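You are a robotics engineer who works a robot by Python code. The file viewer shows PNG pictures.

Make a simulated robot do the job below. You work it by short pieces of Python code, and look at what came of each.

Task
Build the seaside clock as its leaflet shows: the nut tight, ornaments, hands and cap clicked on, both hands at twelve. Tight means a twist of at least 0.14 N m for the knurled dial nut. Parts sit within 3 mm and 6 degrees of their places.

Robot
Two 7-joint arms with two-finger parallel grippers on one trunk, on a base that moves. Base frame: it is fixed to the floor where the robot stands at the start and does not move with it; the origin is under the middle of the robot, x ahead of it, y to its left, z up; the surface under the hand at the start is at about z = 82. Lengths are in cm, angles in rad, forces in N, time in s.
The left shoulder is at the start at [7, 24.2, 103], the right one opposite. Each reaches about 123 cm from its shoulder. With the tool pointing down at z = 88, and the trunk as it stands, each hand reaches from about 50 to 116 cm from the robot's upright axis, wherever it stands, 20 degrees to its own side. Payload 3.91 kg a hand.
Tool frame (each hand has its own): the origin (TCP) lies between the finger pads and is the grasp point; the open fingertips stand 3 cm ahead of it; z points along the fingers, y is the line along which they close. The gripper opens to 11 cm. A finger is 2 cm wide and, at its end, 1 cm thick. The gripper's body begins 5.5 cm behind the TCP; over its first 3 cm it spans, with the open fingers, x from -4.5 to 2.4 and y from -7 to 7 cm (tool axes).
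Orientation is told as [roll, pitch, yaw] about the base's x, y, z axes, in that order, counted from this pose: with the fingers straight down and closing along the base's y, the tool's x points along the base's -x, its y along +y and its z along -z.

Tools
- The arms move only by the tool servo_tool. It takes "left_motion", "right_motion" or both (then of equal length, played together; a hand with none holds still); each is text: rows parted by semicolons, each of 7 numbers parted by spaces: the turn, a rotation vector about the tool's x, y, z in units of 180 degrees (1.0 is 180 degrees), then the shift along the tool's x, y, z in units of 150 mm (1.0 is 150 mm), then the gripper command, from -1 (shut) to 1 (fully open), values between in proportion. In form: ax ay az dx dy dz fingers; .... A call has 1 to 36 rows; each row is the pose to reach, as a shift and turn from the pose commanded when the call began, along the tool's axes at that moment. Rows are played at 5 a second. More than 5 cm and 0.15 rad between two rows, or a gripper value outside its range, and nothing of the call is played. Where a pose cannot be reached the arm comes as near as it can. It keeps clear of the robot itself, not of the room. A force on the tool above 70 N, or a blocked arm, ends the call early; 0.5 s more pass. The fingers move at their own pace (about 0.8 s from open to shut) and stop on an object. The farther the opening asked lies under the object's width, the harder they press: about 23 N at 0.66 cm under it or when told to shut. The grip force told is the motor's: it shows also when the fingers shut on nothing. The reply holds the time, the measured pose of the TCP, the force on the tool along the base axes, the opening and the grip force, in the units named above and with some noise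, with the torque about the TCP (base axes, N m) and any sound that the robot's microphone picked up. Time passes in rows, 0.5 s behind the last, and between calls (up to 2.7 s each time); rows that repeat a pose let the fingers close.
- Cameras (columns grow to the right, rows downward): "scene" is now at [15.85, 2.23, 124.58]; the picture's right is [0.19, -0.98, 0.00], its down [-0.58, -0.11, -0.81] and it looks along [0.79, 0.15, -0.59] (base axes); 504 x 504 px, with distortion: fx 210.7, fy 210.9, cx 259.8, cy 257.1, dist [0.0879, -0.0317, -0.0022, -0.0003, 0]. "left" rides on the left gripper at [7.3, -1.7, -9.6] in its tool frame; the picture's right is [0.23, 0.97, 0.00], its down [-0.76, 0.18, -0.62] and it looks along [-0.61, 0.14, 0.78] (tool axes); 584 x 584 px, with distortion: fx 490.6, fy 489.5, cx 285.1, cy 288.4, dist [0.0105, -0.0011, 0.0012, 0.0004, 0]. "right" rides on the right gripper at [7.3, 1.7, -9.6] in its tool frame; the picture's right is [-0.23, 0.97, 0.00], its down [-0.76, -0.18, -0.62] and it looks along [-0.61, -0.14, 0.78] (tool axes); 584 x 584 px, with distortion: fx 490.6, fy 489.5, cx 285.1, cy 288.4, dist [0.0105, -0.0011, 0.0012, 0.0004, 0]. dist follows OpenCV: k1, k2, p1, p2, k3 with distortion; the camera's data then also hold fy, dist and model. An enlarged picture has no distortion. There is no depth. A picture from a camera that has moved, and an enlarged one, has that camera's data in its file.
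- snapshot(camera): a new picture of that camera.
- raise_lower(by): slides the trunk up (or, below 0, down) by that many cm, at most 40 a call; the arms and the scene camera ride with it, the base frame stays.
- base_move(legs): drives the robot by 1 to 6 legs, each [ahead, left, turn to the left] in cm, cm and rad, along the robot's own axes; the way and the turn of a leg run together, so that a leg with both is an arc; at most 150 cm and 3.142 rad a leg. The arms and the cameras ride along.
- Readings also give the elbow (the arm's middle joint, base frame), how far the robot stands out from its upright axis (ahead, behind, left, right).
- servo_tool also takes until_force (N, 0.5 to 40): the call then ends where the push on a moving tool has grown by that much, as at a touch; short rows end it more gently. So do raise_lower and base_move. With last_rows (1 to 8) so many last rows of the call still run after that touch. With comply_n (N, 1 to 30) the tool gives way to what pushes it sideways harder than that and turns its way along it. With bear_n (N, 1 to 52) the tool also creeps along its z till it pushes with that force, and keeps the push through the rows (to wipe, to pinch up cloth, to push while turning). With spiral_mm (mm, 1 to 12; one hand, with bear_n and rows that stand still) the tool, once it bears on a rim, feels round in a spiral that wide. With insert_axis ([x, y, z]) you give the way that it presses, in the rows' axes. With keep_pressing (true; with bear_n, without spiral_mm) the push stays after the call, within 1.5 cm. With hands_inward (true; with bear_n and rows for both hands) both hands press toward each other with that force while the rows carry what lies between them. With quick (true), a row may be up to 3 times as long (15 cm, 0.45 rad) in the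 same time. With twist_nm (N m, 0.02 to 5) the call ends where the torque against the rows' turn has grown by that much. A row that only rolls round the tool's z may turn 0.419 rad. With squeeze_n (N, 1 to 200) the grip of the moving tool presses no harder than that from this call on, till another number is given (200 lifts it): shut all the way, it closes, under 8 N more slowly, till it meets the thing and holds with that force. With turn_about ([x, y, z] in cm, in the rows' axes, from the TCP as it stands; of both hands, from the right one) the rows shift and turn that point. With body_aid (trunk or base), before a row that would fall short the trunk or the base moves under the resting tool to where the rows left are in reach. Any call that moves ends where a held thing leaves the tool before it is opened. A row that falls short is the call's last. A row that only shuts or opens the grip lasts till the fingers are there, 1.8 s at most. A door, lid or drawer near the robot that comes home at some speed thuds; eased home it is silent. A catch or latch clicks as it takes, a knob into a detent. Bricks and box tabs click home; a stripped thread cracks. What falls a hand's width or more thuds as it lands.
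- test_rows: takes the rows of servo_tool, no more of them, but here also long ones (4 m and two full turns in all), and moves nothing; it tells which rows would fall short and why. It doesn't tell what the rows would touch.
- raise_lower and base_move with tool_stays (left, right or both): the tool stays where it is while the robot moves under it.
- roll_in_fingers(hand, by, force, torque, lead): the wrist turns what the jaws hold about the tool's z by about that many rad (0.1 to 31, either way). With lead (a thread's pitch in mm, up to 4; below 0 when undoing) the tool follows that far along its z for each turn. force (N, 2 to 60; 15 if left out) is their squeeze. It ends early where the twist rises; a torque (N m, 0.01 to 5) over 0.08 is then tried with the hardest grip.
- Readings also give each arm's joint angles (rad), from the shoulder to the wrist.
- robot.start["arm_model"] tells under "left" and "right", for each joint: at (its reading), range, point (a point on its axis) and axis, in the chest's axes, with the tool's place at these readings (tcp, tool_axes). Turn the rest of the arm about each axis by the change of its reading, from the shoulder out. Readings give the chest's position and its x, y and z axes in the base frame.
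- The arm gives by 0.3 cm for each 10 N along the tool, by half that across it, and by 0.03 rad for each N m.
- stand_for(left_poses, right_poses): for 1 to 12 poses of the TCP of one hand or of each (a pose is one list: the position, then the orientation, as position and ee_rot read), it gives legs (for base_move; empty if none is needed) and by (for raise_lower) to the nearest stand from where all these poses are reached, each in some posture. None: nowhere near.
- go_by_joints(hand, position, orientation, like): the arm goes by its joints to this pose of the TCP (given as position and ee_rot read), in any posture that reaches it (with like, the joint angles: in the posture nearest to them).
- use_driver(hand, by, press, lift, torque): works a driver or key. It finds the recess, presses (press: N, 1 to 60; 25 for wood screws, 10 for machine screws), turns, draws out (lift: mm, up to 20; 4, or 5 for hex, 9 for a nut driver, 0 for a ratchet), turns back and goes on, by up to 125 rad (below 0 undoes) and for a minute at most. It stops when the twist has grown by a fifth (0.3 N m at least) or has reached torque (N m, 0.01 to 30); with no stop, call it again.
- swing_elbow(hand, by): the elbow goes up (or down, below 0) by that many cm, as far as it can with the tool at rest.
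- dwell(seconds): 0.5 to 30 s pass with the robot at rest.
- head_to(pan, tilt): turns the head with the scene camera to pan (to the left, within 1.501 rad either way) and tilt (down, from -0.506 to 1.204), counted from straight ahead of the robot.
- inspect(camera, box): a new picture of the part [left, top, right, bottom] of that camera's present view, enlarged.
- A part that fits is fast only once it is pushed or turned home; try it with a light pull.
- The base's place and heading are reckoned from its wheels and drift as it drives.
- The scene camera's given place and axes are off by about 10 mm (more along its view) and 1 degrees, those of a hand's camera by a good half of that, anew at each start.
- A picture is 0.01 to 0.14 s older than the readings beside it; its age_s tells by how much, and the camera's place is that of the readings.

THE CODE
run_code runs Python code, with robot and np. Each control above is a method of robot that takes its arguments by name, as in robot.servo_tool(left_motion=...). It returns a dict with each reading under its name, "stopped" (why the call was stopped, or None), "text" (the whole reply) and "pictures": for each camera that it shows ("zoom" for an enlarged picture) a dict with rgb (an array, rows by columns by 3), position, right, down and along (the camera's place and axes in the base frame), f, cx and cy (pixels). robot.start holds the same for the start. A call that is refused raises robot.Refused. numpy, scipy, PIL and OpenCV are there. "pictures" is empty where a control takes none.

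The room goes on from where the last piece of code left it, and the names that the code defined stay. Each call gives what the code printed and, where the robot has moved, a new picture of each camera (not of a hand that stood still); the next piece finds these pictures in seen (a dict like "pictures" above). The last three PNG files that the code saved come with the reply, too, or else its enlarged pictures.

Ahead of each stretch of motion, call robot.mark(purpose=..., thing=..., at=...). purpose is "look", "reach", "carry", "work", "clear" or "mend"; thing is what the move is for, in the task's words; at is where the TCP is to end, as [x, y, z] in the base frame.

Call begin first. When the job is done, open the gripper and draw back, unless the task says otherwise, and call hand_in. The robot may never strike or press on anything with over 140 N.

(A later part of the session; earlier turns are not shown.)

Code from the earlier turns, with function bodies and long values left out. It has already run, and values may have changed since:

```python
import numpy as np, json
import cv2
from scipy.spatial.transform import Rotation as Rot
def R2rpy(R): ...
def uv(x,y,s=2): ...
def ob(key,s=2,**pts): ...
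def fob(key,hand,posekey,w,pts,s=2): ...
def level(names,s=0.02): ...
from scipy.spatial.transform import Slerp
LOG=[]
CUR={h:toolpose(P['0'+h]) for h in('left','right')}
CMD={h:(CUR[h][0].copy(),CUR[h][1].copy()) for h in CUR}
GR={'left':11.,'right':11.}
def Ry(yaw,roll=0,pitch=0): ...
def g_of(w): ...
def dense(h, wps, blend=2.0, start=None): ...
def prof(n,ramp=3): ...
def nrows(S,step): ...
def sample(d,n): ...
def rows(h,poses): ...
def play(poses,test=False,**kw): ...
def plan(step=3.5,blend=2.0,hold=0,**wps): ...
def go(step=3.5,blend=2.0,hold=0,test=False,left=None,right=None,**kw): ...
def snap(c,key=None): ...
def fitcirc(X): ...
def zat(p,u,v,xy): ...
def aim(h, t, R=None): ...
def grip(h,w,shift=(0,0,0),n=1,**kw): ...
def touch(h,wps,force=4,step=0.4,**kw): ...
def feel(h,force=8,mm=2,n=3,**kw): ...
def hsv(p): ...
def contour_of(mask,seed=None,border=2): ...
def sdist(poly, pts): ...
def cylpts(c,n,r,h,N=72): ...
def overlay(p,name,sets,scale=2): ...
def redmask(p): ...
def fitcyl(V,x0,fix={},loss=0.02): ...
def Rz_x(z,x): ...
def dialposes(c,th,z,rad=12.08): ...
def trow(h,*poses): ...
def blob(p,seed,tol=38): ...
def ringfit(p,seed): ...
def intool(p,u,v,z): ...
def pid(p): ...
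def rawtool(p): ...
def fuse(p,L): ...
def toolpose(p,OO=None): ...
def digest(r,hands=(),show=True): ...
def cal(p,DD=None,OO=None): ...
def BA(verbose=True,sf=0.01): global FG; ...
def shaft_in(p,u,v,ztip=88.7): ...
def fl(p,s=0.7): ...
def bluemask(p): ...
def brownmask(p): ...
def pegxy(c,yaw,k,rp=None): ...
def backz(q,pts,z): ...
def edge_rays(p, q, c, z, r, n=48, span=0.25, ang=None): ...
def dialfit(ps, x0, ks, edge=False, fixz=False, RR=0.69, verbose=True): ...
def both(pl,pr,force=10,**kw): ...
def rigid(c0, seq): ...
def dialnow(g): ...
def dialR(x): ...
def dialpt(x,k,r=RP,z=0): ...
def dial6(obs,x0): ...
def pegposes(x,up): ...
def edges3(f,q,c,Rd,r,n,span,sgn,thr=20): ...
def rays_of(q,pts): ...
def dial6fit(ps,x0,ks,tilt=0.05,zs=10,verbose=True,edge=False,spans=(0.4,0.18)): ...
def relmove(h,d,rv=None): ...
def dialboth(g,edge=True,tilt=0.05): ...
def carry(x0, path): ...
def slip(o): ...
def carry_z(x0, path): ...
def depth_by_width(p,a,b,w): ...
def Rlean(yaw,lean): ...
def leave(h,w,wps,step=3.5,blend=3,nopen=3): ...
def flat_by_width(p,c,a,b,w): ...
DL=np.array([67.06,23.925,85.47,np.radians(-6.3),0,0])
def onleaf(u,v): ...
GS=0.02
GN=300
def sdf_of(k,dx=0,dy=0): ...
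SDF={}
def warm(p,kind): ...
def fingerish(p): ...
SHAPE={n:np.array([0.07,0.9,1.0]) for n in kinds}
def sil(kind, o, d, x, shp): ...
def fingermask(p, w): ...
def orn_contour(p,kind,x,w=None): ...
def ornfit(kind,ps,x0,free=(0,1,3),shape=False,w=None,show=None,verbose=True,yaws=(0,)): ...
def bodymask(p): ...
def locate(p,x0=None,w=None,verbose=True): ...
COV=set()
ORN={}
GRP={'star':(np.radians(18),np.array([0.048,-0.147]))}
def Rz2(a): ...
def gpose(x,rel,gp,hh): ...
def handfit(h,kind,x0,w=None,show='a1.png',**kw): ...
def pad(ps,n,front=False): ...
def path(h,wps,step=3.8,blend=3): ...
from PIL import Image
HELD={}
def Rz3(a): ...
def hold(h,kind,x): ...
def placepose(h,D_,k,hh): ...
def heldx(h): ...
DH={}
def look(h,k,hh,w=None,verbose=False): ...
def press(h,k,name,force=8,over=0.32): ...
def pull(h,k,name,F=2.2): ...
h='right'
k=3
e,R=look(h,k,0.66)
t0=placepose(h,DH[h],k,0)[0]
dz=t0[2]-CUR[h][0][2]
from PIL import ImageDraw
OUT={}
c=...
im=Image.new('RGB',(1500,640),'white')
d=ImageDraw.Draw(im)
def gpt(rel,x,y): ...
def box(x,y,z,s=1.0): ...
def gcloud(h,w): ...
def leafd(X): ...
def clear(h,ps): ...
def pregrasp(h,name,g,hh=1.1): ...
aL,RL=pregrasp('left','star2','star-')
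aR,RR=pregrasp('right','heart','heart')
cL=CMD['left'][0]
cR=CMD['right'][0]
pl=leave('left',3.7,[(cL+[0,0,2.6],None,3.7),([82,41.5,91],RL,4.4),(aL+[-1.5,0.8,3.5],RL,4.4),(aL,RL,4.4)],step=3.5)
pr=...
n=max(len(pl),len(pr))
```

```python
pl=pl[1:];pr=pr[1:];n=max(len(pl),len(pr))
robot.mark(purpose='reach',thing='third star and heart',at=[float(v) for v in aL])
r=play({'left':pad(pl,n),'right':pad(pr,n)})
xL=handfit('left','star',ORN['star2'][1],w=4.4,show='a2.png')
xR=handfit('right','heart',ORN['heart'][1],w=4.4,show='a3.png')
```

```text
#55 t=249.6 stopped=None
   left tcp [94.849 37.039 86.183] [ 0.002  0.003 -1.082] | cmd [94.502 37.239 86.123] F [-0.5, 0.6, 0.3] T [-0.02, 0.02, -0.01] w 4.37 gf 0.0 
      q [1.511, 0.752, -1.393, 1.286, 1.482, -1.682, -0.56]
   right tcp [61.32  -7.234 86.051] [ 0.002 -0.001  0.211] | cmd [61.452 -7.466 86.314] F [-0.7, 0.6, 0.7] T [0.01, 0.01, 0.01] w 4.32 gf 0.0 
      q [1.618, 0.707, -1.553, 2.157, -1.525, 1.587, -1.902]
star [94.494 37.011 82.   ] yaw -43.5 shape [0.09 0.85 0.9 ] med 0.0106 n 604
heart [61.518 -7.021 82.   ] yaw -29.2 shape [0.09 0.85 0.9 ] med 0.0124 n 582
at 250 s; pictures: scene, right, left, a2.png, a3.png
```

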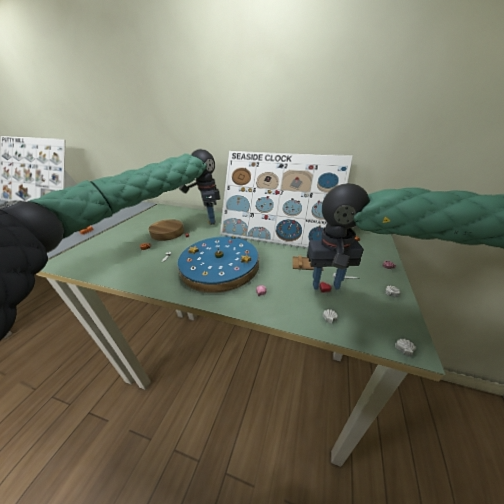

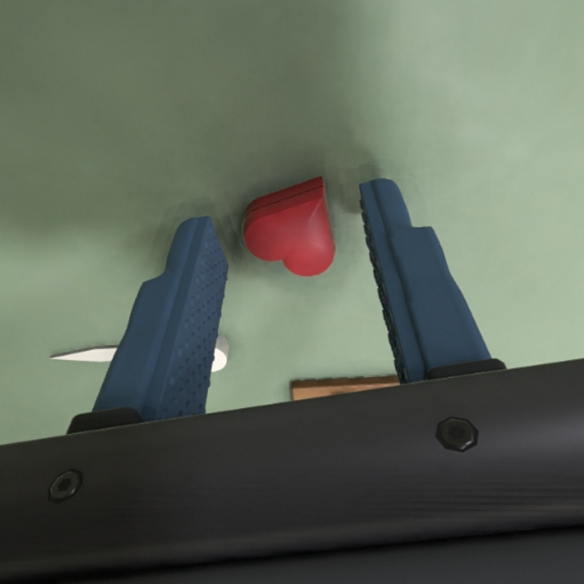

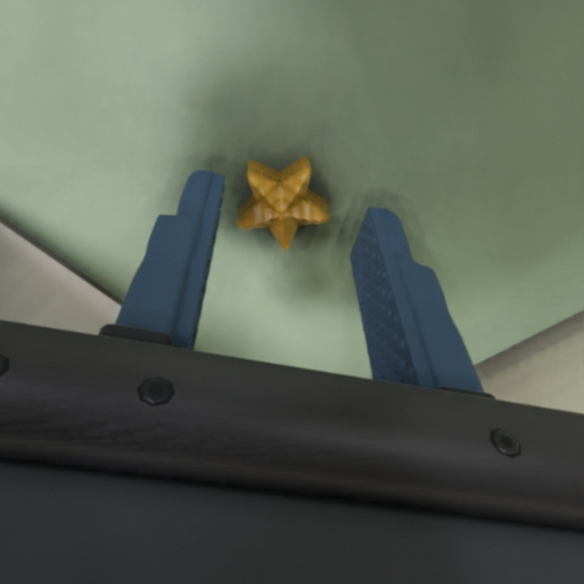

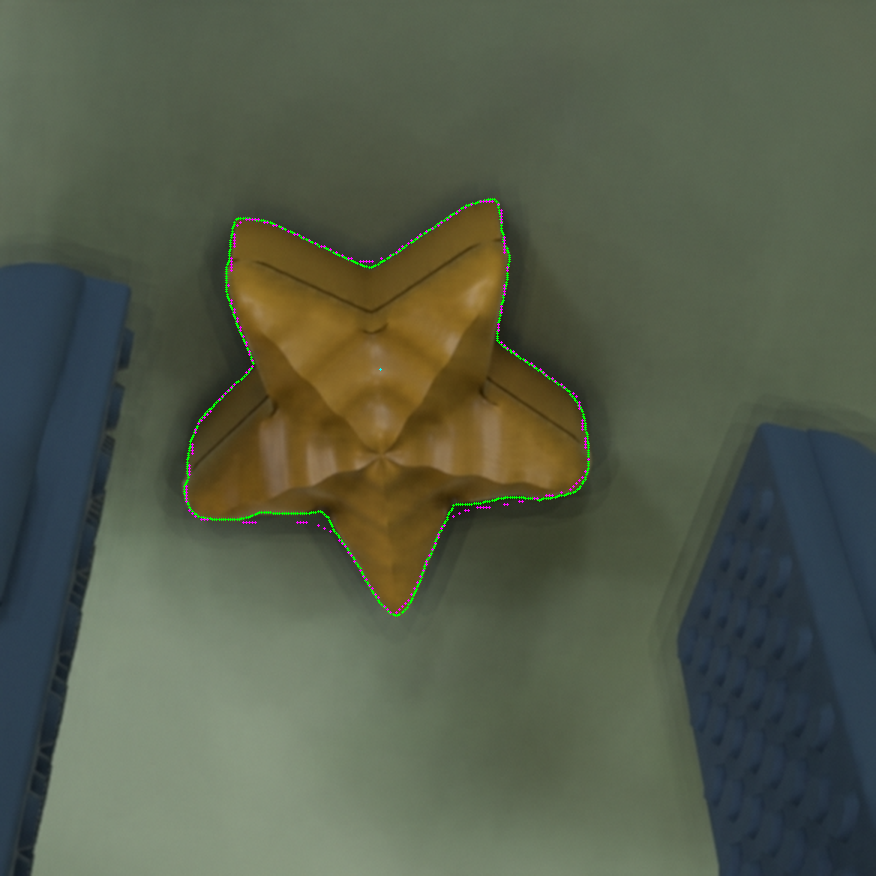

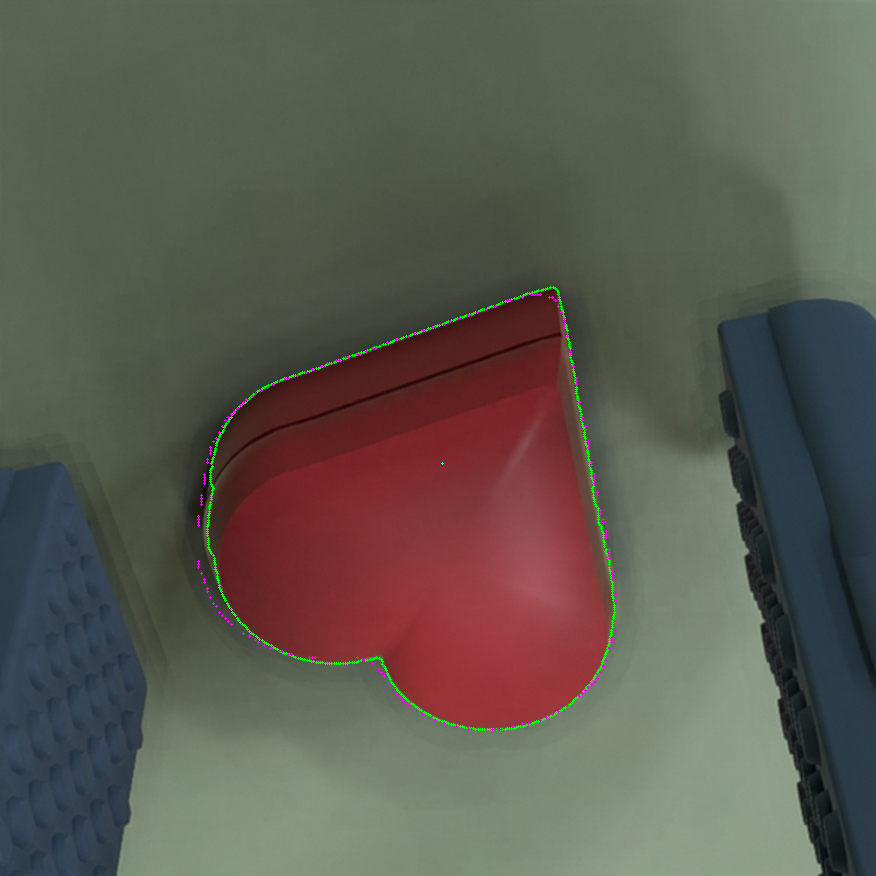

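```python
def takerows(h,x,g,hh=0.25,w=3.9):
    t,R=gpose(x,*GRP[g],hh);a,Ra=aim(h,t,R)
    dy=Rot.from_matrix(Ra@CMD[h][1].T).as_rotvec()[2];Ra=Rz3(dy)@CMD[h][1]
    print(h,'take',g,'shift',(a-CMD[h][0]).round(2),'turn',np.degrees(dy).round(1))
    ps=path(h,[(a,Ra,w)],step=0.6);return pad(ps,len(ps)+1)+[(a,Ra,0)],t
def took(h,kind,x,show):
    x=handfit(h,kind,x,w=LOG[-1][h+'_grip_width'],show=show);hold(h,kind,x);return x
pl,tL=takerows('left',xL,'star-');pr,tR=takerows('right',xR,'heart')
n=max(len(pl),len(pr));f=lambda p:pad(p[:-1],n-1)+p[-1:]*2
robot.mark(purpose='reach',thing='third star and heart',at=[float(v) for v in tL])
r=play({'left':f(pl),'right':f(pr)})
xL=took('left','star',xL,'a2.png');xR=took('right','heart',xR,'a3.png')
```

```text
left take star- shift [-0.23  0.04 -0.93] turn 0.4
right take heart shift [ 0.27 -0.13 -0.8 ] turn -0.3
#56 t=251.1 stopped=None
   left tcp [94.606 37.202 85.308] [-0.001  0.002 -1.075] | cmd [94.274 37.28  85.19 ] F [-0.2, 0.1, 0.7] T [0.02, -0.02, -0.02] w 2.82 gf 23.2 
      q [1.508, 0.761, -1.407, 1.295, 1.487, -1.665, -0.548]
   right tcp [61.703 -7.414 85.381] [0.    0.001 0.203] | cmd [61.721 -7.591 85.513] F [-1.1, 0.3, 2.2] T [0.02, 0.01, 0.02] w 2.75 gf 22.7 
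      q [1.609, 0.707, -1.56, 2.149, -1.536, 1.583, -1.904]
star [94.536 36.986 82.   ] yaw -43.8 shape [0.09 0.85 0.9 ] med 0.0108 n 395
left holds star [-0.163 -0.163  3.308] 17.8
heart [61.503 -7.123 82.   ] yaw -29.6 shape [0.09 0.85 0.9 ] med 0.01 n 371
right holds heart [0.134 0.324 3.381] -41.2
at 251 s; pictures: scene, right, left, a2.png, a3.png
```

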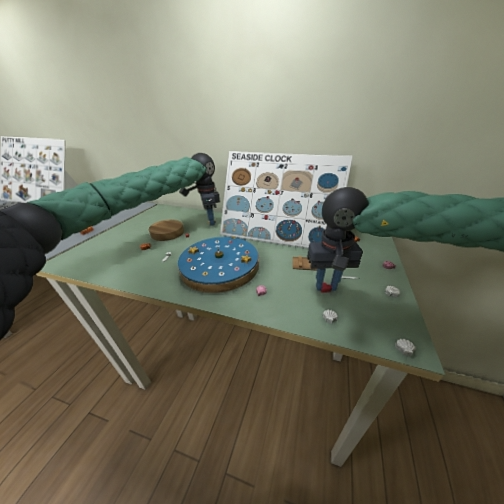

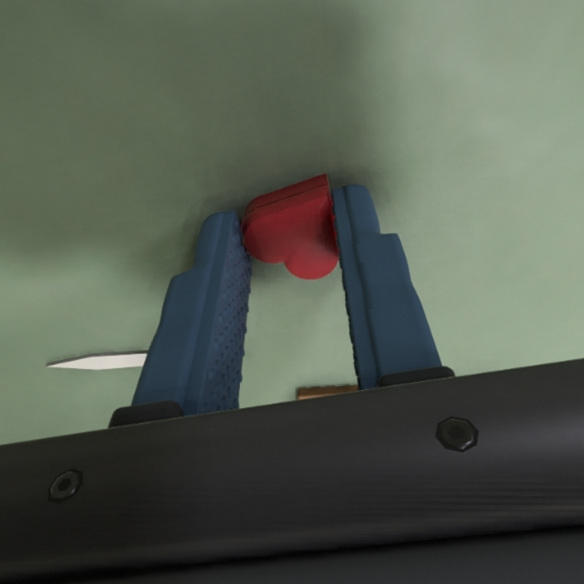

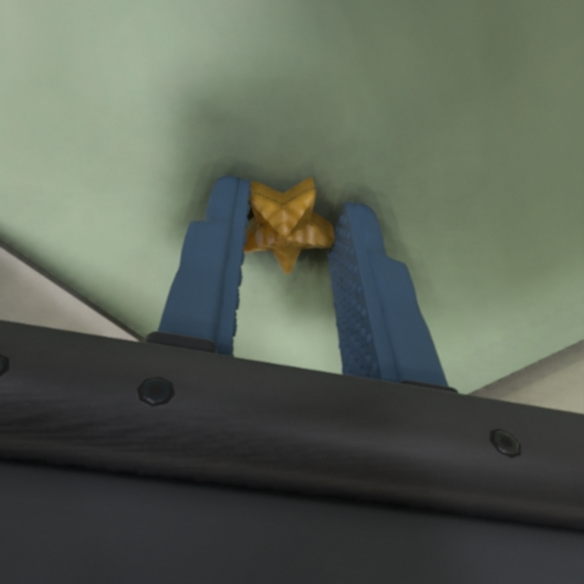

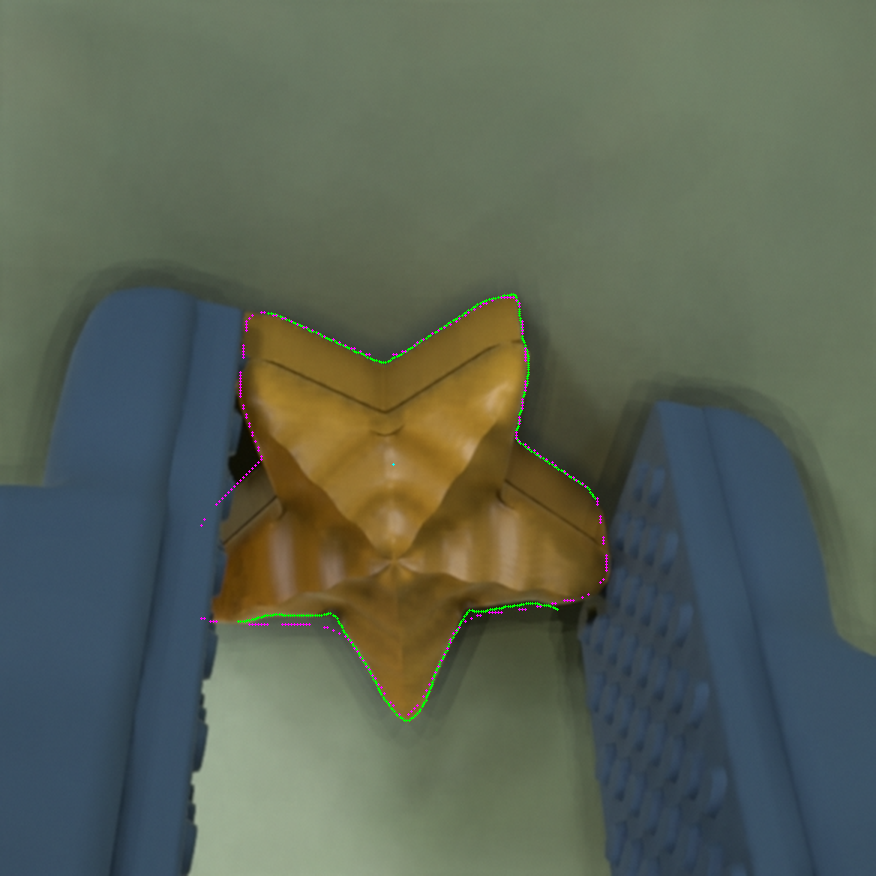

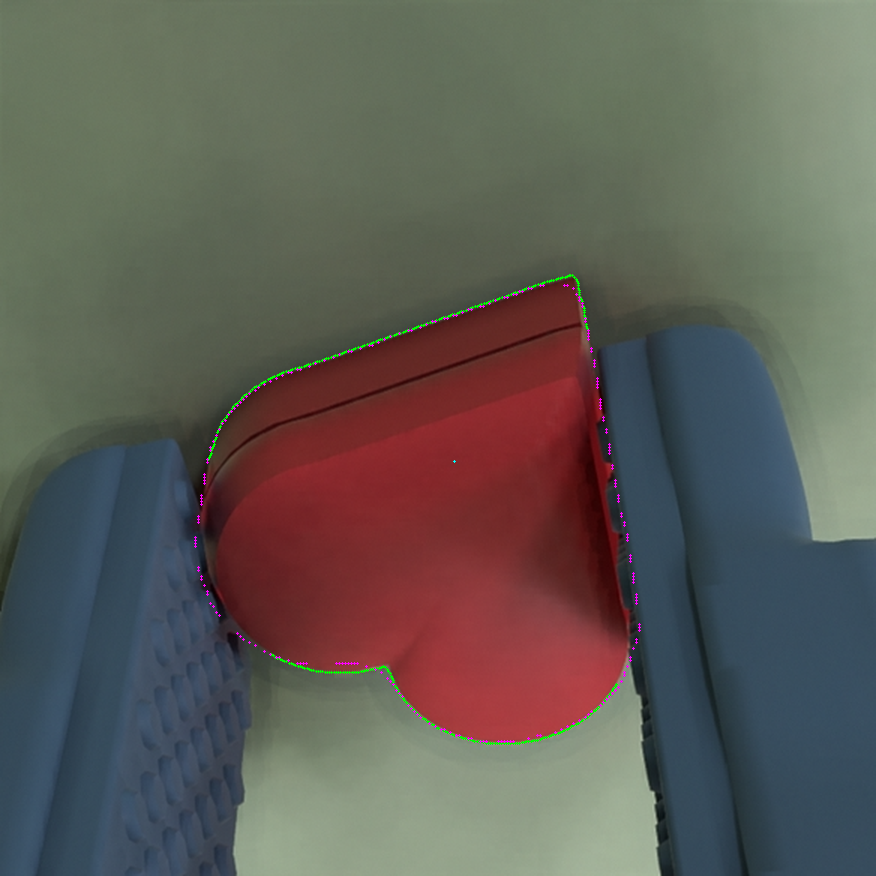

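```python
def carryrows(h,k,via=(),hover=1.0,high=2.4,step=3.5):
    t,R=placepose(h,DL,k,hover);a,Ra=aim(h,t,R);c=CMD[h][0];zt=a[2]+high-hover
    wp=[(np.r_[c[:2],min(zt,c[2]+4.5)],None,0)]+[(np.r_[v[:2],zt+(v[2] if len(v)>2 else 0)],None,0) for v in via]+[(np.r_[a[:2],zt+0.6],None,0),(a,None,0)]
    # spread the turn over the way
    pts=np.array([w[0] for w in wp]);s=np.r_[0,np.cumsum(np.linalg.norm(np.diff(pts[:-1],axis=0),axis=1))];s=np.r_[s/s[-1],1]
    sl=Slerp([0,1],Rot.from_matrix([CMD[h][1],Ra]))
    wp=[(w[0],sl([u]).as_matrix()[0],0) for w,u in zip(wp,s)]
    ps=path(h,wp,step=step,blend=2.5)
    # lowest point of the load over the dial
    low=[(p[0]-(a-t)+p[1]@HELD[h]['p']) for p in ps]
    print(h,'rows',len(ps),'leaflet',clear(h,ps).min(),'yaw',np.degrees(R2rpy(R)[2]).round(1),'load (r,z over dial):',[(round(float(np.linalg.norm(l[:2]-DL[:2])),1),round(float(l[2]-DL[2]),1)) for l in low if np.linalg.norm(l[:2]-DL[:2])<17])
    return ps,t
ps,t=carryrows('right',0,via=[(69,7)])
play({'right':ps},test=True)
robot.mark(purpose='carry',thing='heart',at=[float(v) for v in t])
r=play({'right':ps});look('right',0,1.0,verbose=True)
```

```text
right rows 15 leaflet 7.0 yaw 34.9 load (r,z over dial): [(16.0, 2.4), (13.3, 2.5), (11.0, 2.7), (9.2, 2.8), (8.2, 2.9), (8.4, 2.9), (8.6, 1.8), (8.6, 1.0)]
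every row is in reach
#57 t=254.6 stopped=None
   right tcp [76.211 22.972 89.798] [ 0.001 -0.002  0.614] | cmd [75.925 22.616 89.983] F [0.0, 0.5, 0.1] T [0.01, -0.02, -0.01] w 2.75 gf 22.6 
      q [1.644, 0.091, -1.529, 1.45, -1.515, 1.621, -2.391]
dial [67.059 23.977 85.462] yaw -6.3 tilt [ 0. -0.] med 0.0062 num 239 [(0, 19), (1, 48), (10, 28), (11, 48), (None, 49)]
right peg 0 lateral err [-0.307 -0.126] base above dial 0.951 rot err [-0.11  0.09 -0.21] dial [67.059 23.977 85.462] -6.3
at 255 s; pictures: scene, right
```

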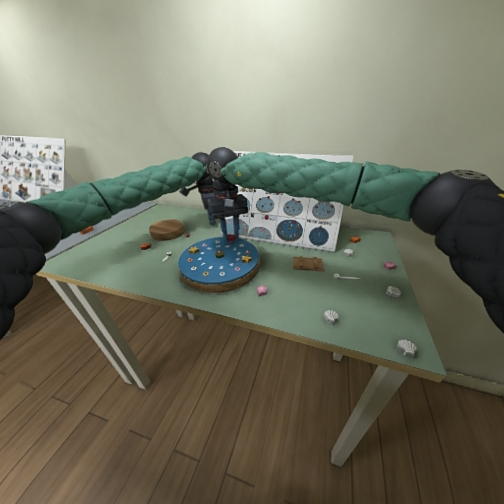

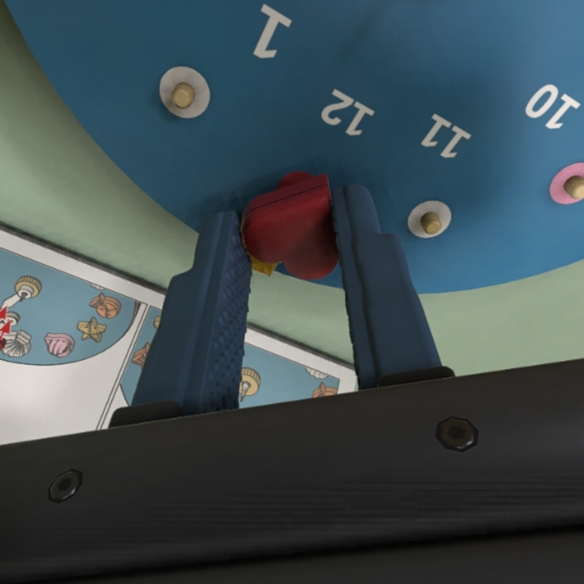

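```python
def settle(h,k,name,hh=0.78,gain=0.85):
    e,R=look(h,k,hh)
    dy=Rot.from_matrix(R@CUR[h][1].T).as_rotvec()[2];Rn=Rz3(dy)@CMD[h][1] if abs(dy)>0.012 else None
    robot.mark(purpose='carry',thing=name,at=[float(v) for v in CUR[h][0]+e])
    return go(step=0.6,**{h:[(CMD[h][0]+e*[gain,gain,1],Rn,GR[h])]})
def press(h,k,name,force=5,over=0.25,gain=0.8):
    e,R=look(h,k,0.66);c=CMD[h][0];w=GR[h];e=e*[gain,gain,1]
    t0=placepose(h,DH[h],k,0)[0];dz=t0[2]-CUR[h][0][2]
    if e[2]>-0.06 and LOG[-1][h+'_ft_force'][2]>0.9: e[2]=0.08
    robot.mark(purpose='work',thing=name,at=[float(v) for v in t0])
    r=touch(h,[(c+e,None,w),(c+[e[0],e[1],dz-over],None,w)],force=force,step=0.22)
    e,R=look(h,k,0);return r,-e[2],np.linalg.norm(e[:2])
def fit_on(h,k,name):
    e,R=look(h,k,0.78)
    if np.linalg.norm(e[:2])>0.09: settle(h,k,name)
    r,z,l=press(h,k,name)
    if 'snap' in r['text'] and z<0.15:
        pull(h,k,name,F=2.6);COV.add(k);return True
    return False
print(fit_on('right',0,'heart on peg 12'))
```

```text
right peg 0 lateral err [-0.307 -0.126] base above dial 0.951 rot err [-0.11  0.09 -0.21] dial [67.059 23.977 85.462] -6.3
right peg 0 lateral err [-0.307 -0.126] base above dial 0.951 rot err [-0.11  0.09 -0.21] dial [67.059 23.977 85.462] -6.3
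#58 t=255.0 stopped=None
   right tcp [75.812 22.899 89.715] [ 0.001 -0.001  0.613] | cmd [75.664 22.509 89.812] F [0.3, -0.2, 0.3] T [0.03, 0.0, -0.03] w 2.75 gf 22.8 
      q [1.644, 0.096, -1.529, 1.464, -1.517, 1.62, -2.382]
right peg 0 lateral err [ 0.105 -0.019] base above dial 0.865 rot err [-0.1   0.16 -0.2 ] dial [67.066 24.011 85.479] -6.3
#59 t=256.9 stopped=stopped in row 7 (right hand): the force on the tool changed by as much as was asked; the 
    heard: snap
   right tcp [75.859 22.828 88.844] [ 0.003 -0.001  0.613] | cmd [75.748 22.494 88.697] F [-1.1, 1.3, -1.6] T [0.06, 0.0, 0.03] w 2.75 gf 23.0 
      q [1.635, 0.098, -1.534, 1.468, -1.522, 1.613, -2.382]
right peg 0 lateral err [0.015 0.027] base above dial 0.04 rot err [-0.19  0.07 -0.23] dial [67.026 23.996 85.428] -6.36
#60 t=257.6 stopped=None
   right tcp [75.817 22.814 88.964] [ 0.001 -0.003  0.613] | cmd [75.711 22.439 88.976] F [-1.0, 1.8, -1.9] T [0.02, -0.01, 0.05] w 2.75 gf 23.4 
      q [1.637, 0.098, -1.534, 1.468, -1.522, 1.613, -2.382]
right peg 0 lateral err [0.018 0.027] base above dial 0.044 rot err [-0.2   0.09 -0.21] dial [66.992 23.977 85.528] -6.34
True
at 258 s; pictures: scene, right
```

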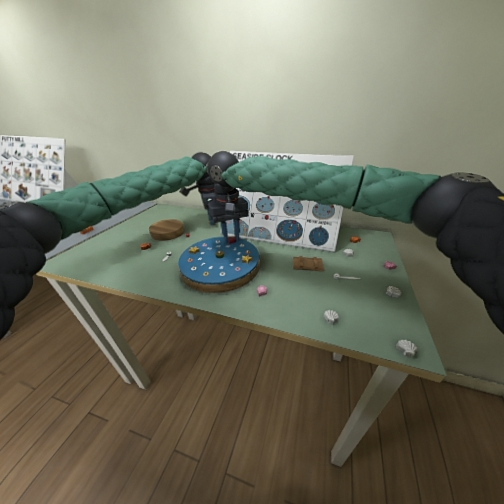

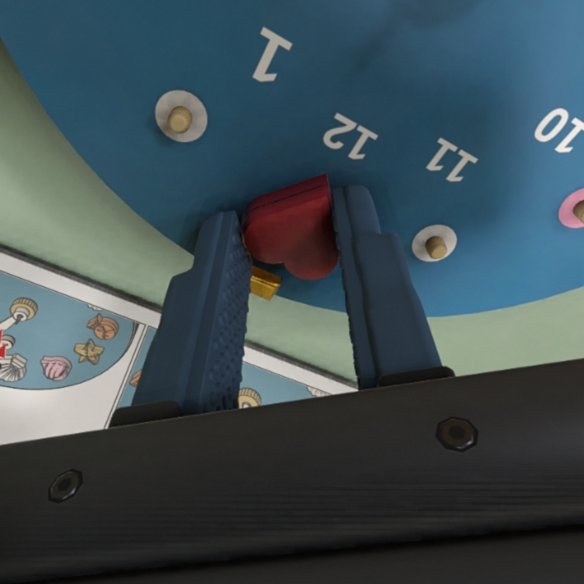

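```python
from scipy.spatial import cKDTree
def sep(pl,pr):
    return np.round([cKDTree(a[0]+gcloud('left',max(a[2],2.8))@a[1].T).query(b[0]+gcloud('right',max(b[2],2.8))@b[1].T)[0].min() for a,b in zip(pl,pr)],1)
def leaverows(h,name,g,via=(),wopen=None,wpre=4.4,step=3.5,R=None):
    a,Ra=pregrasp(h,name,g);c=CMD[h][0];w0=(LOG[-1][h+'_grip_width']+0.8) if wopen is None else wopen
    zt=c[2]+2.6
    pts=[c+[0,0,2.6]]+[np.r_[v[:2],zt+(v[2] if len(v)>2 else 0)] for v in via]+[a+[0,0,2.5],a]
    s=np.r_[0,np.cumsum(np.linalg.norm(np.diff(pts[:-1],axis=0),axis=1))];s=np.r_[s/s[-1],1]
    sl=Slerp([0,1],Rot.from_matrix([CMD[h][1],Ra]))
    g0=GR[h];ps=leave(h,w0,[(p,sl([u]).as_matrix()[0],w0+(wpre-w0)*u) for p,u in zip(pts,s)],step=step,blend=2.5,nopen=2);GR[h]=g0
    print(h,'rows',len(ps),'leaflet',clear(h,ps).min(),'yaw',np.degrees(R2rpy(Ra)[2]).round(1),'tips (r,z over dial):',[(round(float(np.linalg.norm(p[0][:2]-DL[:2])),1),round(float(p[0][2]-3-DL[2]),1)) for p in ps if np.linalg.norm(p[0][:2]-DL[:2])<18])
    return ps,a
def both(pl,pr,test=False,dl=0,dr=0,**kw):
    pl=[(CMD['left'][0],CMD['left'][1],GR['left'])]*dl+pl;pr=[(CMD['right'][0],CMD['right'][1],GR['right'])]*dr+pr
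    n=max(len(pl),len(pr));pl,pr=pad(pl,n),pad(pr,n)
    if test: print('sep',sep(pl,pr))
    return play({'left':pl,'right':pr},test=test,**kw)
pr,aR=leaverows('right','sc1','sc+',via=[(63,6)])
pl,tL=carryrows('left',6,via=[(80,40),(66,34.5)])
both(pl,pr,test=True,dl=1)
```

```text
right rows 18 leaflet 6.4 yaw 27.7 tips (r,z over dial): [(8.8, 0.5), (8.8, 0.5), (8.8, 1.3), (8.6, 2.8), (7.8, 3.1), (8.0, 3.1), (9.5, 3.1), (11.7, 3.1), (14.3, 3.1), (17.1, 3.1)]
left rows 17 leaflet 2.5 yaw -24.1 load (r,z over dial): [(15.0, 2.4), (12.6, 2.4), (10.8, 2.4), (9.0, 2.5), (7.5, 2.7), (7.2, 2.8), (8.2, 2.9), (8.6, 1.8), (8.6, 1.0)]
sep [12.5 12.5 12.3 11.7 12.3 13.5 15.4 17.3 18.5 19.2 20.  20.8 21.1 21.1
 21.1 20.8 20.5 20.5]
every row is in reach
at 258 s; pictures: scene
```

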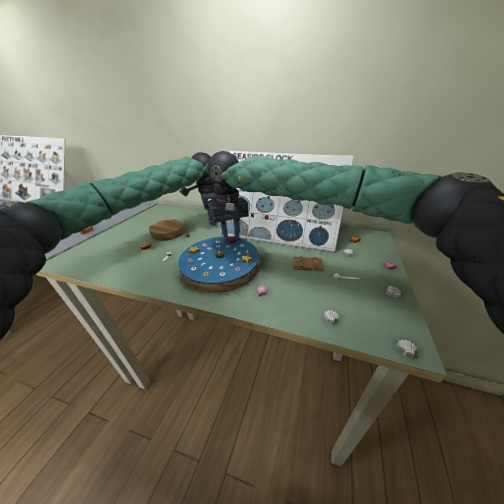

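```python
robot.mark(purpose='carry',thing='third star (right hand goes for a scallop)',at=[float(v) for v in tL])
r=both(pl,pr,dl=1)
look('left',6,1.0,verbose=True)
xR=handfit('right','scallop',ORN['sc1'][1],w=4.4,show='a3.png')
```

```text
#61 t=261.9 stopped=None
   left tcp [58.282 25.28  89.652] [ 0.002  0.003 -0.417] | cmd [58.095 25.161 89.665] F [0.3, 0.0, -0.3] T [0.0, 0.0, -0.03] w 2.82 gf 23.3 
      q [1.504, 1.068, -1.347, 2.269, 1.646, -1.719, 0.785]
   right tcp [52.13  -7.918 86.128] [ 0.    -0.001  0.486] | cmd [52.05  -8.09  86.112] F [-0.3, 0.3, -0.9] T [0.03, 0.01, -0.02] w 4.36 gf 0.1 
      q [1.588, 0.74, -1.522, 2.349, -1.527, 1.604, -2.018]
dial [66.984 23.797 85.524] yaw -6.31 tilt [-0.001 -0.002] med 0.0082 num 39 [(4, 28), (5, 48), (6, 17), (7, 28), (8, 48), (None, 67)]
left peg 6 lateral err [ 0.068 -0.32 ] base above dial 0.842 rot err [-0.2  -0.16 -0.21] dial [66.984 23.797 85.524] -6.31
scallop [52.215 -7.643 82.   ] yaw -13.2 shape [0.09 0.85 0.9 ] med 0.0238 n 652
at 262 s; pictures: scene, right, left, a3.png
```

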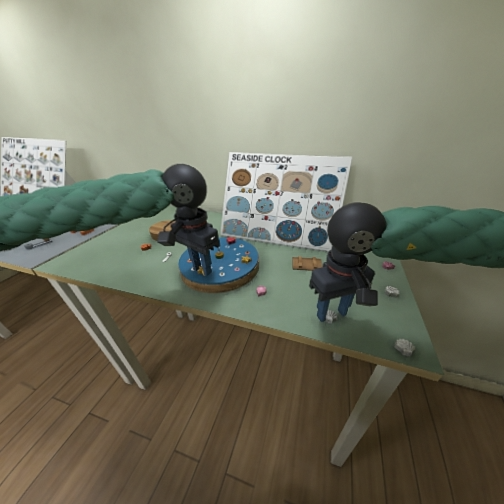

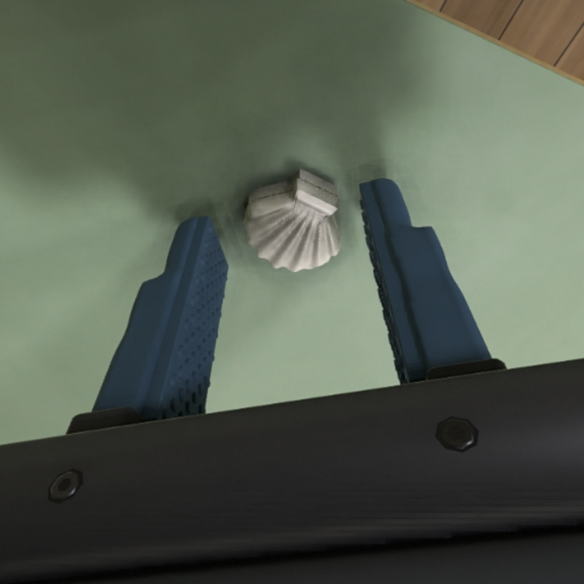

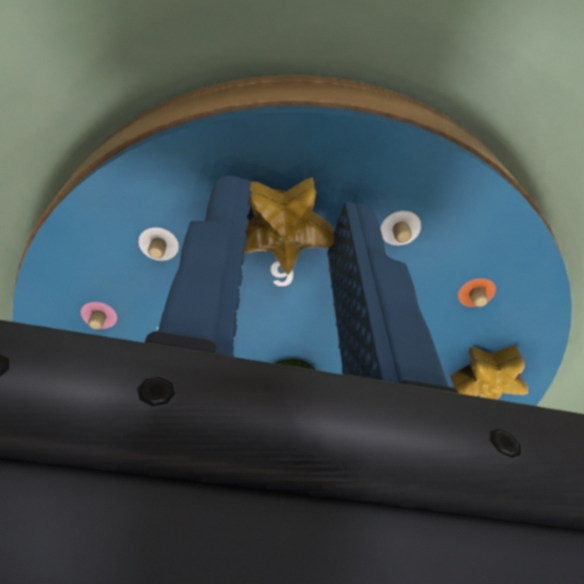

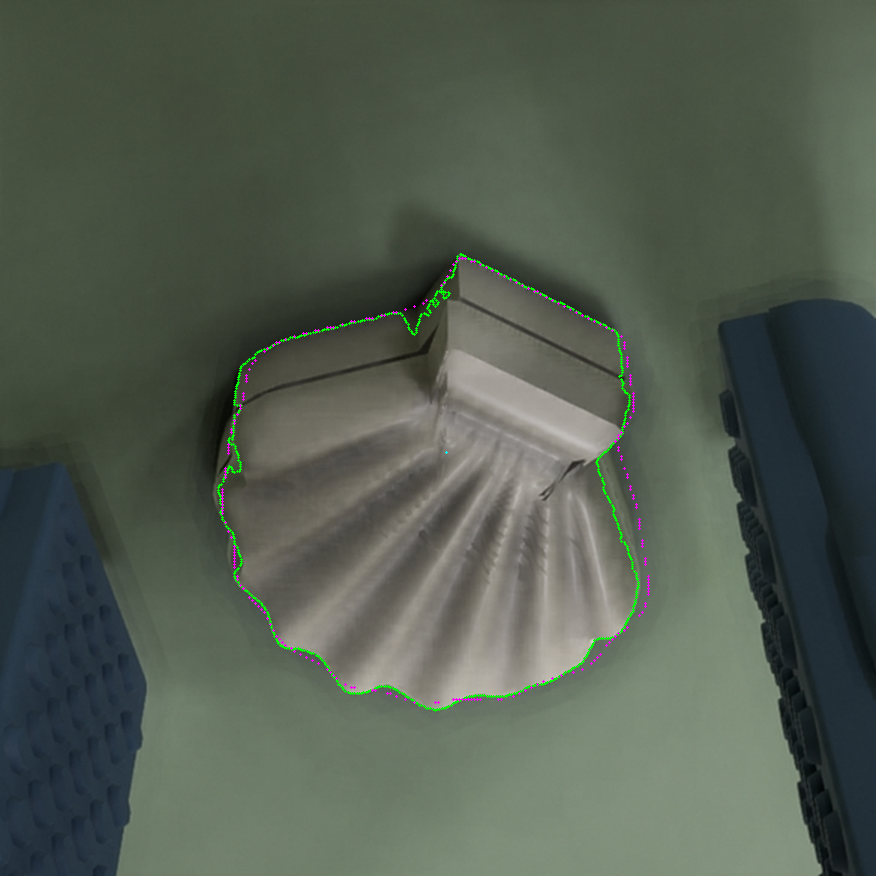

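```python
ok=fit_on('left',6,'star on peg 6');print(ok)
if ok:
    xR=handfit('right','scallop',xR,w=4.4,show=None)
    pr,tR=takerows('right',xR,'sc+')
    robot.mark(purpose='reach',thing='scallop',at=[float(v) for v in tR])
    r=play({'right':pr+pr[-1:]});xR=took('right','scallop',xR,'a3.png')
```

```text
left peg 6 lateral err [ 0.068 -0.32 ] base above dial 0.842 rot err [-0.2  -0.16 -0.21] dial [66.984 23.797 85.524] -6.31
left peg 6 lateral err [ 0.068 -0.32 ] base above dial 0.842 rot err [-0.2  -0.16 -0.21] dial [66.984 23.797 85.524] -6.31
#62 t=262.6 stopped=None
   left tcp [58.409 25.109 89.645] [ 0.002  0.004 -0.418] | cmd [58.153 24.889 89.603] F [-0.5, 0.8, 0.8] T [0.02, -0.03, -0.02] w 2.82 gf 22.8 
      q [1.504, 1.063, -1.347, 2.267, 1.644, -1.719, 0.789]
left peg 6 lateral err [ 0.023 -0.1  ] base above dial 0.786 rot err [-0.16 -0.12 -0.15] dial [67.063 23.857 85.563] -6.28
#63 t=264.3 stopped=None
    heard: snap
   left tcp [58.384 24.963 88.818] [ 0.002  0.003 -0.417] | cmd [58.171 24.809 88.567] F [-0.7, 0.6, 1.8] T [0.01, -0.02, 0.01] w 2.82 gf 22.7 
      q [1.492, 1.061, -1.353, 2.269, 1.63, -1.712, 0.791]
left peg 6 lateral err [-0.02  -0.004] base above dial -0.046 rot err [-0.19 -0.08 -0.16] dial [66.995 23.806 85.571] -6.26
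#64 t=265.0 stopped=None
   left tcp [58.358 24.952 88.826] [ 0.002  0.003 -0.417] | cmd [58.171 24.809 88.726] F [-0.3, 0.3, -0.7] T [0.0, 0.0, 0.0] w 2.82 gf 22.7 
      q [1.492, 1.061, -1.353, 2.269, 1.63, -1.712, 0.791]
left peg 6 lateral err [-0.022 -0.005] base above dial -0.043 rot err [-0.17 -0.11 -0.16] dial [66.967 23.795 85.58 ] -6.26
True
scallop [52.212 -7.643 82.   ] yaw -12.9 shape [0.09 0.85 0.9 ] med 0.0248 n 633
right take sc+ shift [ 0.14  0.18 -0.9 ] turn -4.8
#65 t=267.3 stopped=None
   right tcp [52.227 -7.667 85.247] [-0.006  0.002  0.402] | cmd [52.194 -7.912 85.213] F [-0.2, -0.2, 0.7] T [-0.02, -0.03, -0.02] w 2.73 gf 22.6 
      q [1.58, 0.733, -1.532, 2.342, -1.543, 1.604, -1.932]
scallop [52.044 -7.582 82.   ] yaw -13.3 shape [0.09 0.85 0.9 ] med 0.0162 n 381
right holds scallop [0.127 0.17  3.246] -36.3
at 267 s; pictures: scene, right, left, a3.png
```

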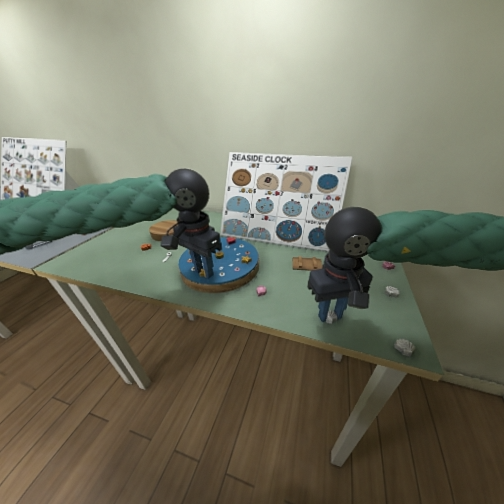

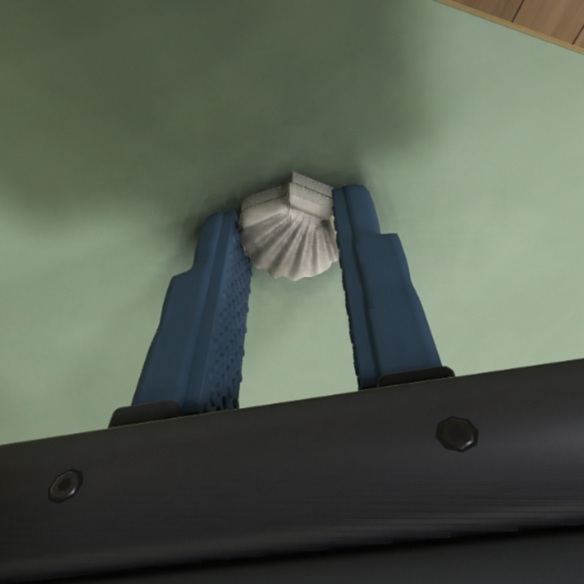

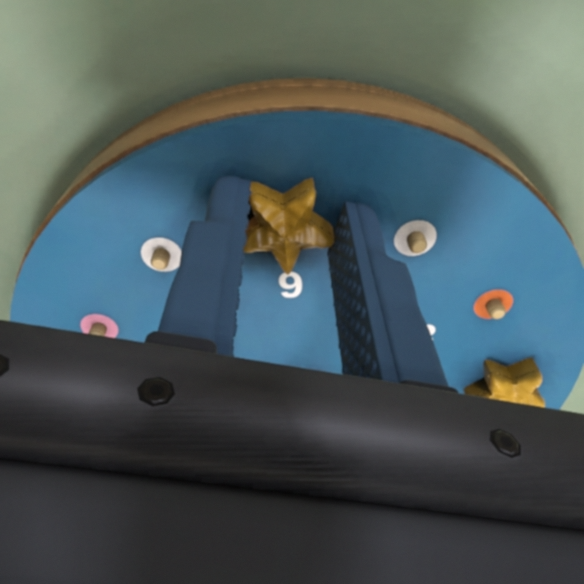

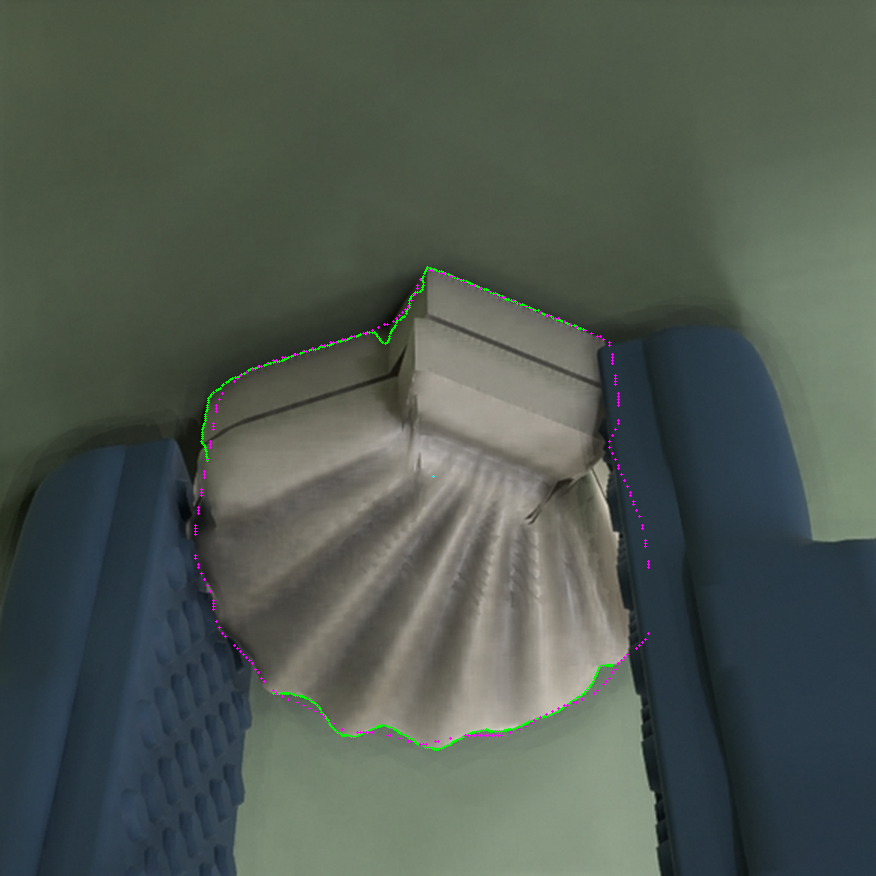

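```python
pl,aL=leaverows('left','fish1','fish',via=[(62,38)],wpre=4.6)
pr,tR=carryrows('right',7,via=[(55,12)])
both(pl,pr,test=True,dr=2)
```

```text
left rows 16 leaflet 19.7 yaw 28.7 tips (r,z over dial): [(8.9, 0.3), (8.9, 0.3), (8.9, 1.0), (8.9, 2.5), (8.9, 2.9), (9.8, 2.9), (11.7, 2.9), (13.9, 2.8), (16.2, 2.5)]
right rows 16 leaflet 21.2 yaw 30.0 load (r,z over dial): [(16.2, 2.4), (13.5, 2.5), (11.0, 2.7), (9.1, 2.8), (8.2, 2.9), (8.4, 2.9), (8.6, 1.8), (8.6, 1.0)]
sep [19.8 19.8 19.8 20.1 21.6 21.8 21.6 21.4 21.3 20.4 19.2 18.3 17.6 16.7
 13.9 11.1 10.4 10.4]
every row is in reach
at 267 s; pictures: scene
```

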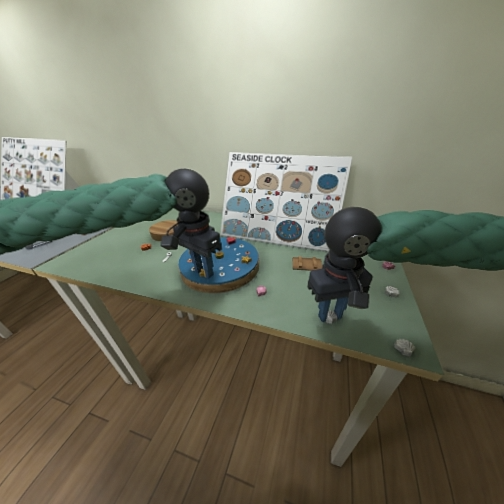

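```python
robot.mark(purpose='carry',thing='scallop (left hand goes for a fish)',at=[float(v) for v in tR])
r=both(pl,pr,dr=2)
look('right',7,1.0,verbose=True)
xL=handfit('left','fish',ORN['fish1'][1],w=4.6,show='a2.png')
```

```text
#66 t=271.6 stopped=None
   left tcp [72.246 52.712 86.224] [-0.001  0.001  0.49 ] | cmd [72.086 52.383 85.998] F [-0.9, 0.5, -0.2] T [0.01, 0.04, -0.05] w 4.62 gf 0.0 
      q [1.461, 1.262, -1.368, 1.81, 1.552, -1.669, 1.033]
   right tcp [60.567 28.956 89.613] [-0.002 -0.     0.519] | cmd [60.287 28.709 89.683] F [0.5, 0.1, -0.1] T [0.0, 0.01, 0.01] w 2.73 gf 23.3 
      q [1.648, 0.019, -1.52, 1.689, -1.497, 1.611, -1.986]
dial [67.043 23.962 85.524] yaw -6.43 tilt [-0.001 -0.003] med 0.0049 num 282 [(5, 28), (8, 21), (None, 39)]
right peg 7 lateral err [-0.264  0.055] base above dial 0.867 rot err [-0.34 -0.14  0.18] dial [67.043 23.962 85.524] -6.43
fish [72.34  52.523 82.   ] yaw 29.4 shape [0.09 0.85 0.9 ] med 0.0259 n 636
at 272 s; pictures: scene, right, left, a2.png
```

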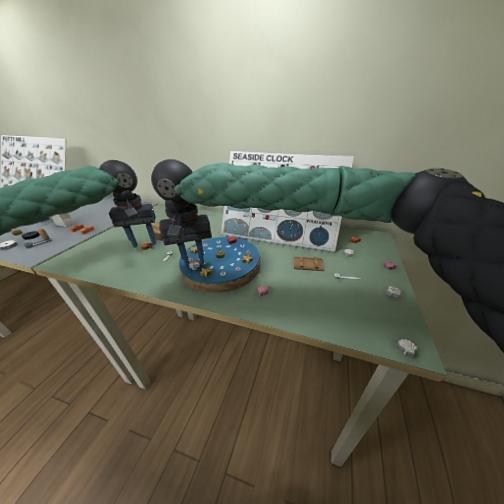

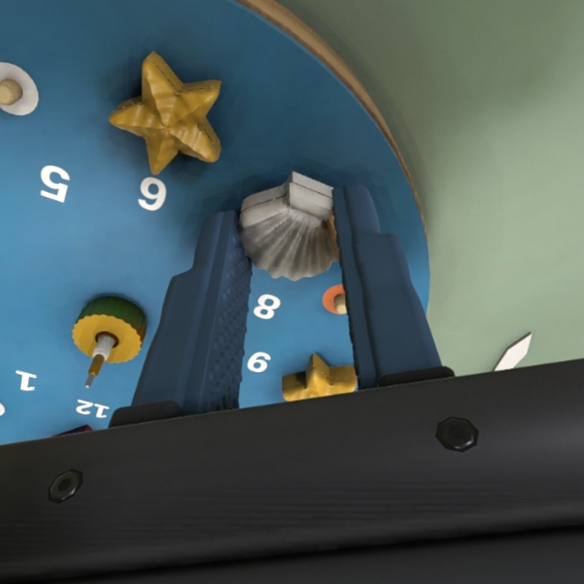

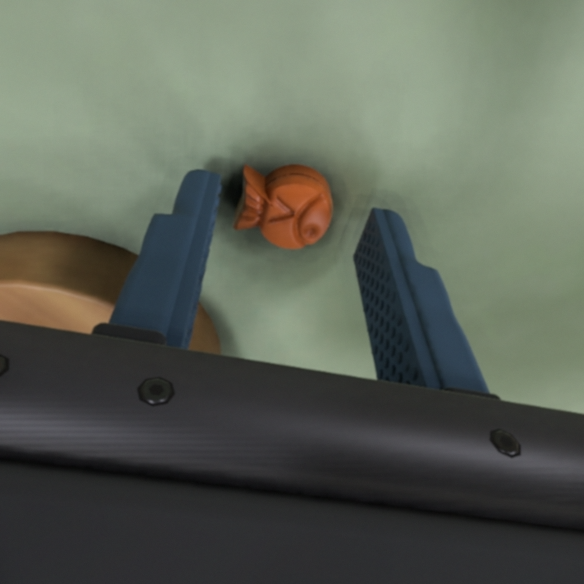

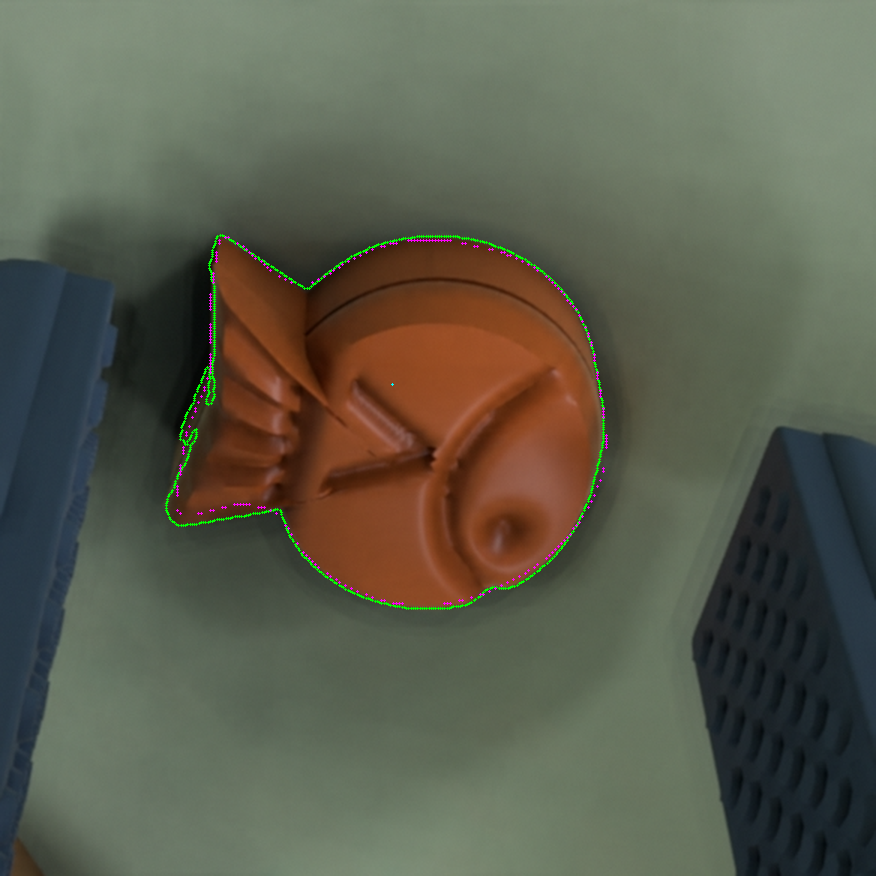

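```python
x=handfit('right','scallop',heldx('right'),w=2.73,show='a1.png');print(x-heldx('right'))
ok=fit_on('right',7,'scallop on peg 7');print(ok)
```

```text
scallop [60.379 29.018 86.367] yaw -6.3 shape [0.09 0.85 0.9 ] med 0.0153 n 360
[ 0.003 -0.016  0.     0.006]
right peg 7 lateral err [-0.263  0.055] base above dial 0.867 rot err [-0.34 -0.14  0.18] dial [67.043 23.962 85.524] -6.43
right peg 7 lateral err [-0.263  0.055] base above dial 0.867 rot err [-0.34 -0.14  0.18] dial [67.043 23.962 85.524] -6.43
#67 t=272.1 stopped=None
   right tcp [60.276 28.949 89.554] [-0.001 -0.001  0.518] | cmd [60.064 28.756 89.597] F [0.1, 0.3, 1.0] T [0.0, 0.01, 0.04] w 2.73 gf 23.2 
      q [1.648, 0.019, -1.52, 1.695, -1.497, 1.609, -1.979]
right peg 7 lateral err [0.037 0.017] base above dial 0.789 rot err [-0.33 -0.14  0.22] dial [67.054 23.924 85.538] -6.42
#68 t=274.4 stopped=stopped in row 8 (right hand): the force on the tool changed by as much as was asked; the 
    heard: snap
   right tcp [60.259 29.008 88.713] [-0.002 -0.001  0.52 ] | cmd [60.093 28.769 88.558] F [-0.4, 1.6, -1.4] T [-0.02, -0.04, 0.07] w 2.73 gf 22.9 
      q [1.641, 0.019, -1.527, 1.698, -1.506, 1.604, -1.979]
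right peg 7 lateral err [ 0.018 -0.029] base above dial -0.03 rot err [-0.31 -0.15  0.36] dial [67.035 23.963 85.517] -6.19
#69 t=275.1 stopped=None
   right tcp [60.219 28.969 88.712] [-0.002 -0.001  0.519] | cmd [60.046 28.815 88.799] F [1.0, 1.2, 2.7] T [0.0, -0.03, -0.01] w 2.73 gf 22.9 
      q [1.641, 0.021, -1.527, 1.7, -1.508, 1.602, -1.977]
right peg 7 lateral err [ 0.022 -0.029] base above dial -0.025 rot err [-0.34 -0.12  0.51] dial [67.012 23.939 85.512] -6.06
True
at 275 s; pictures: scene, right, a1.png
```

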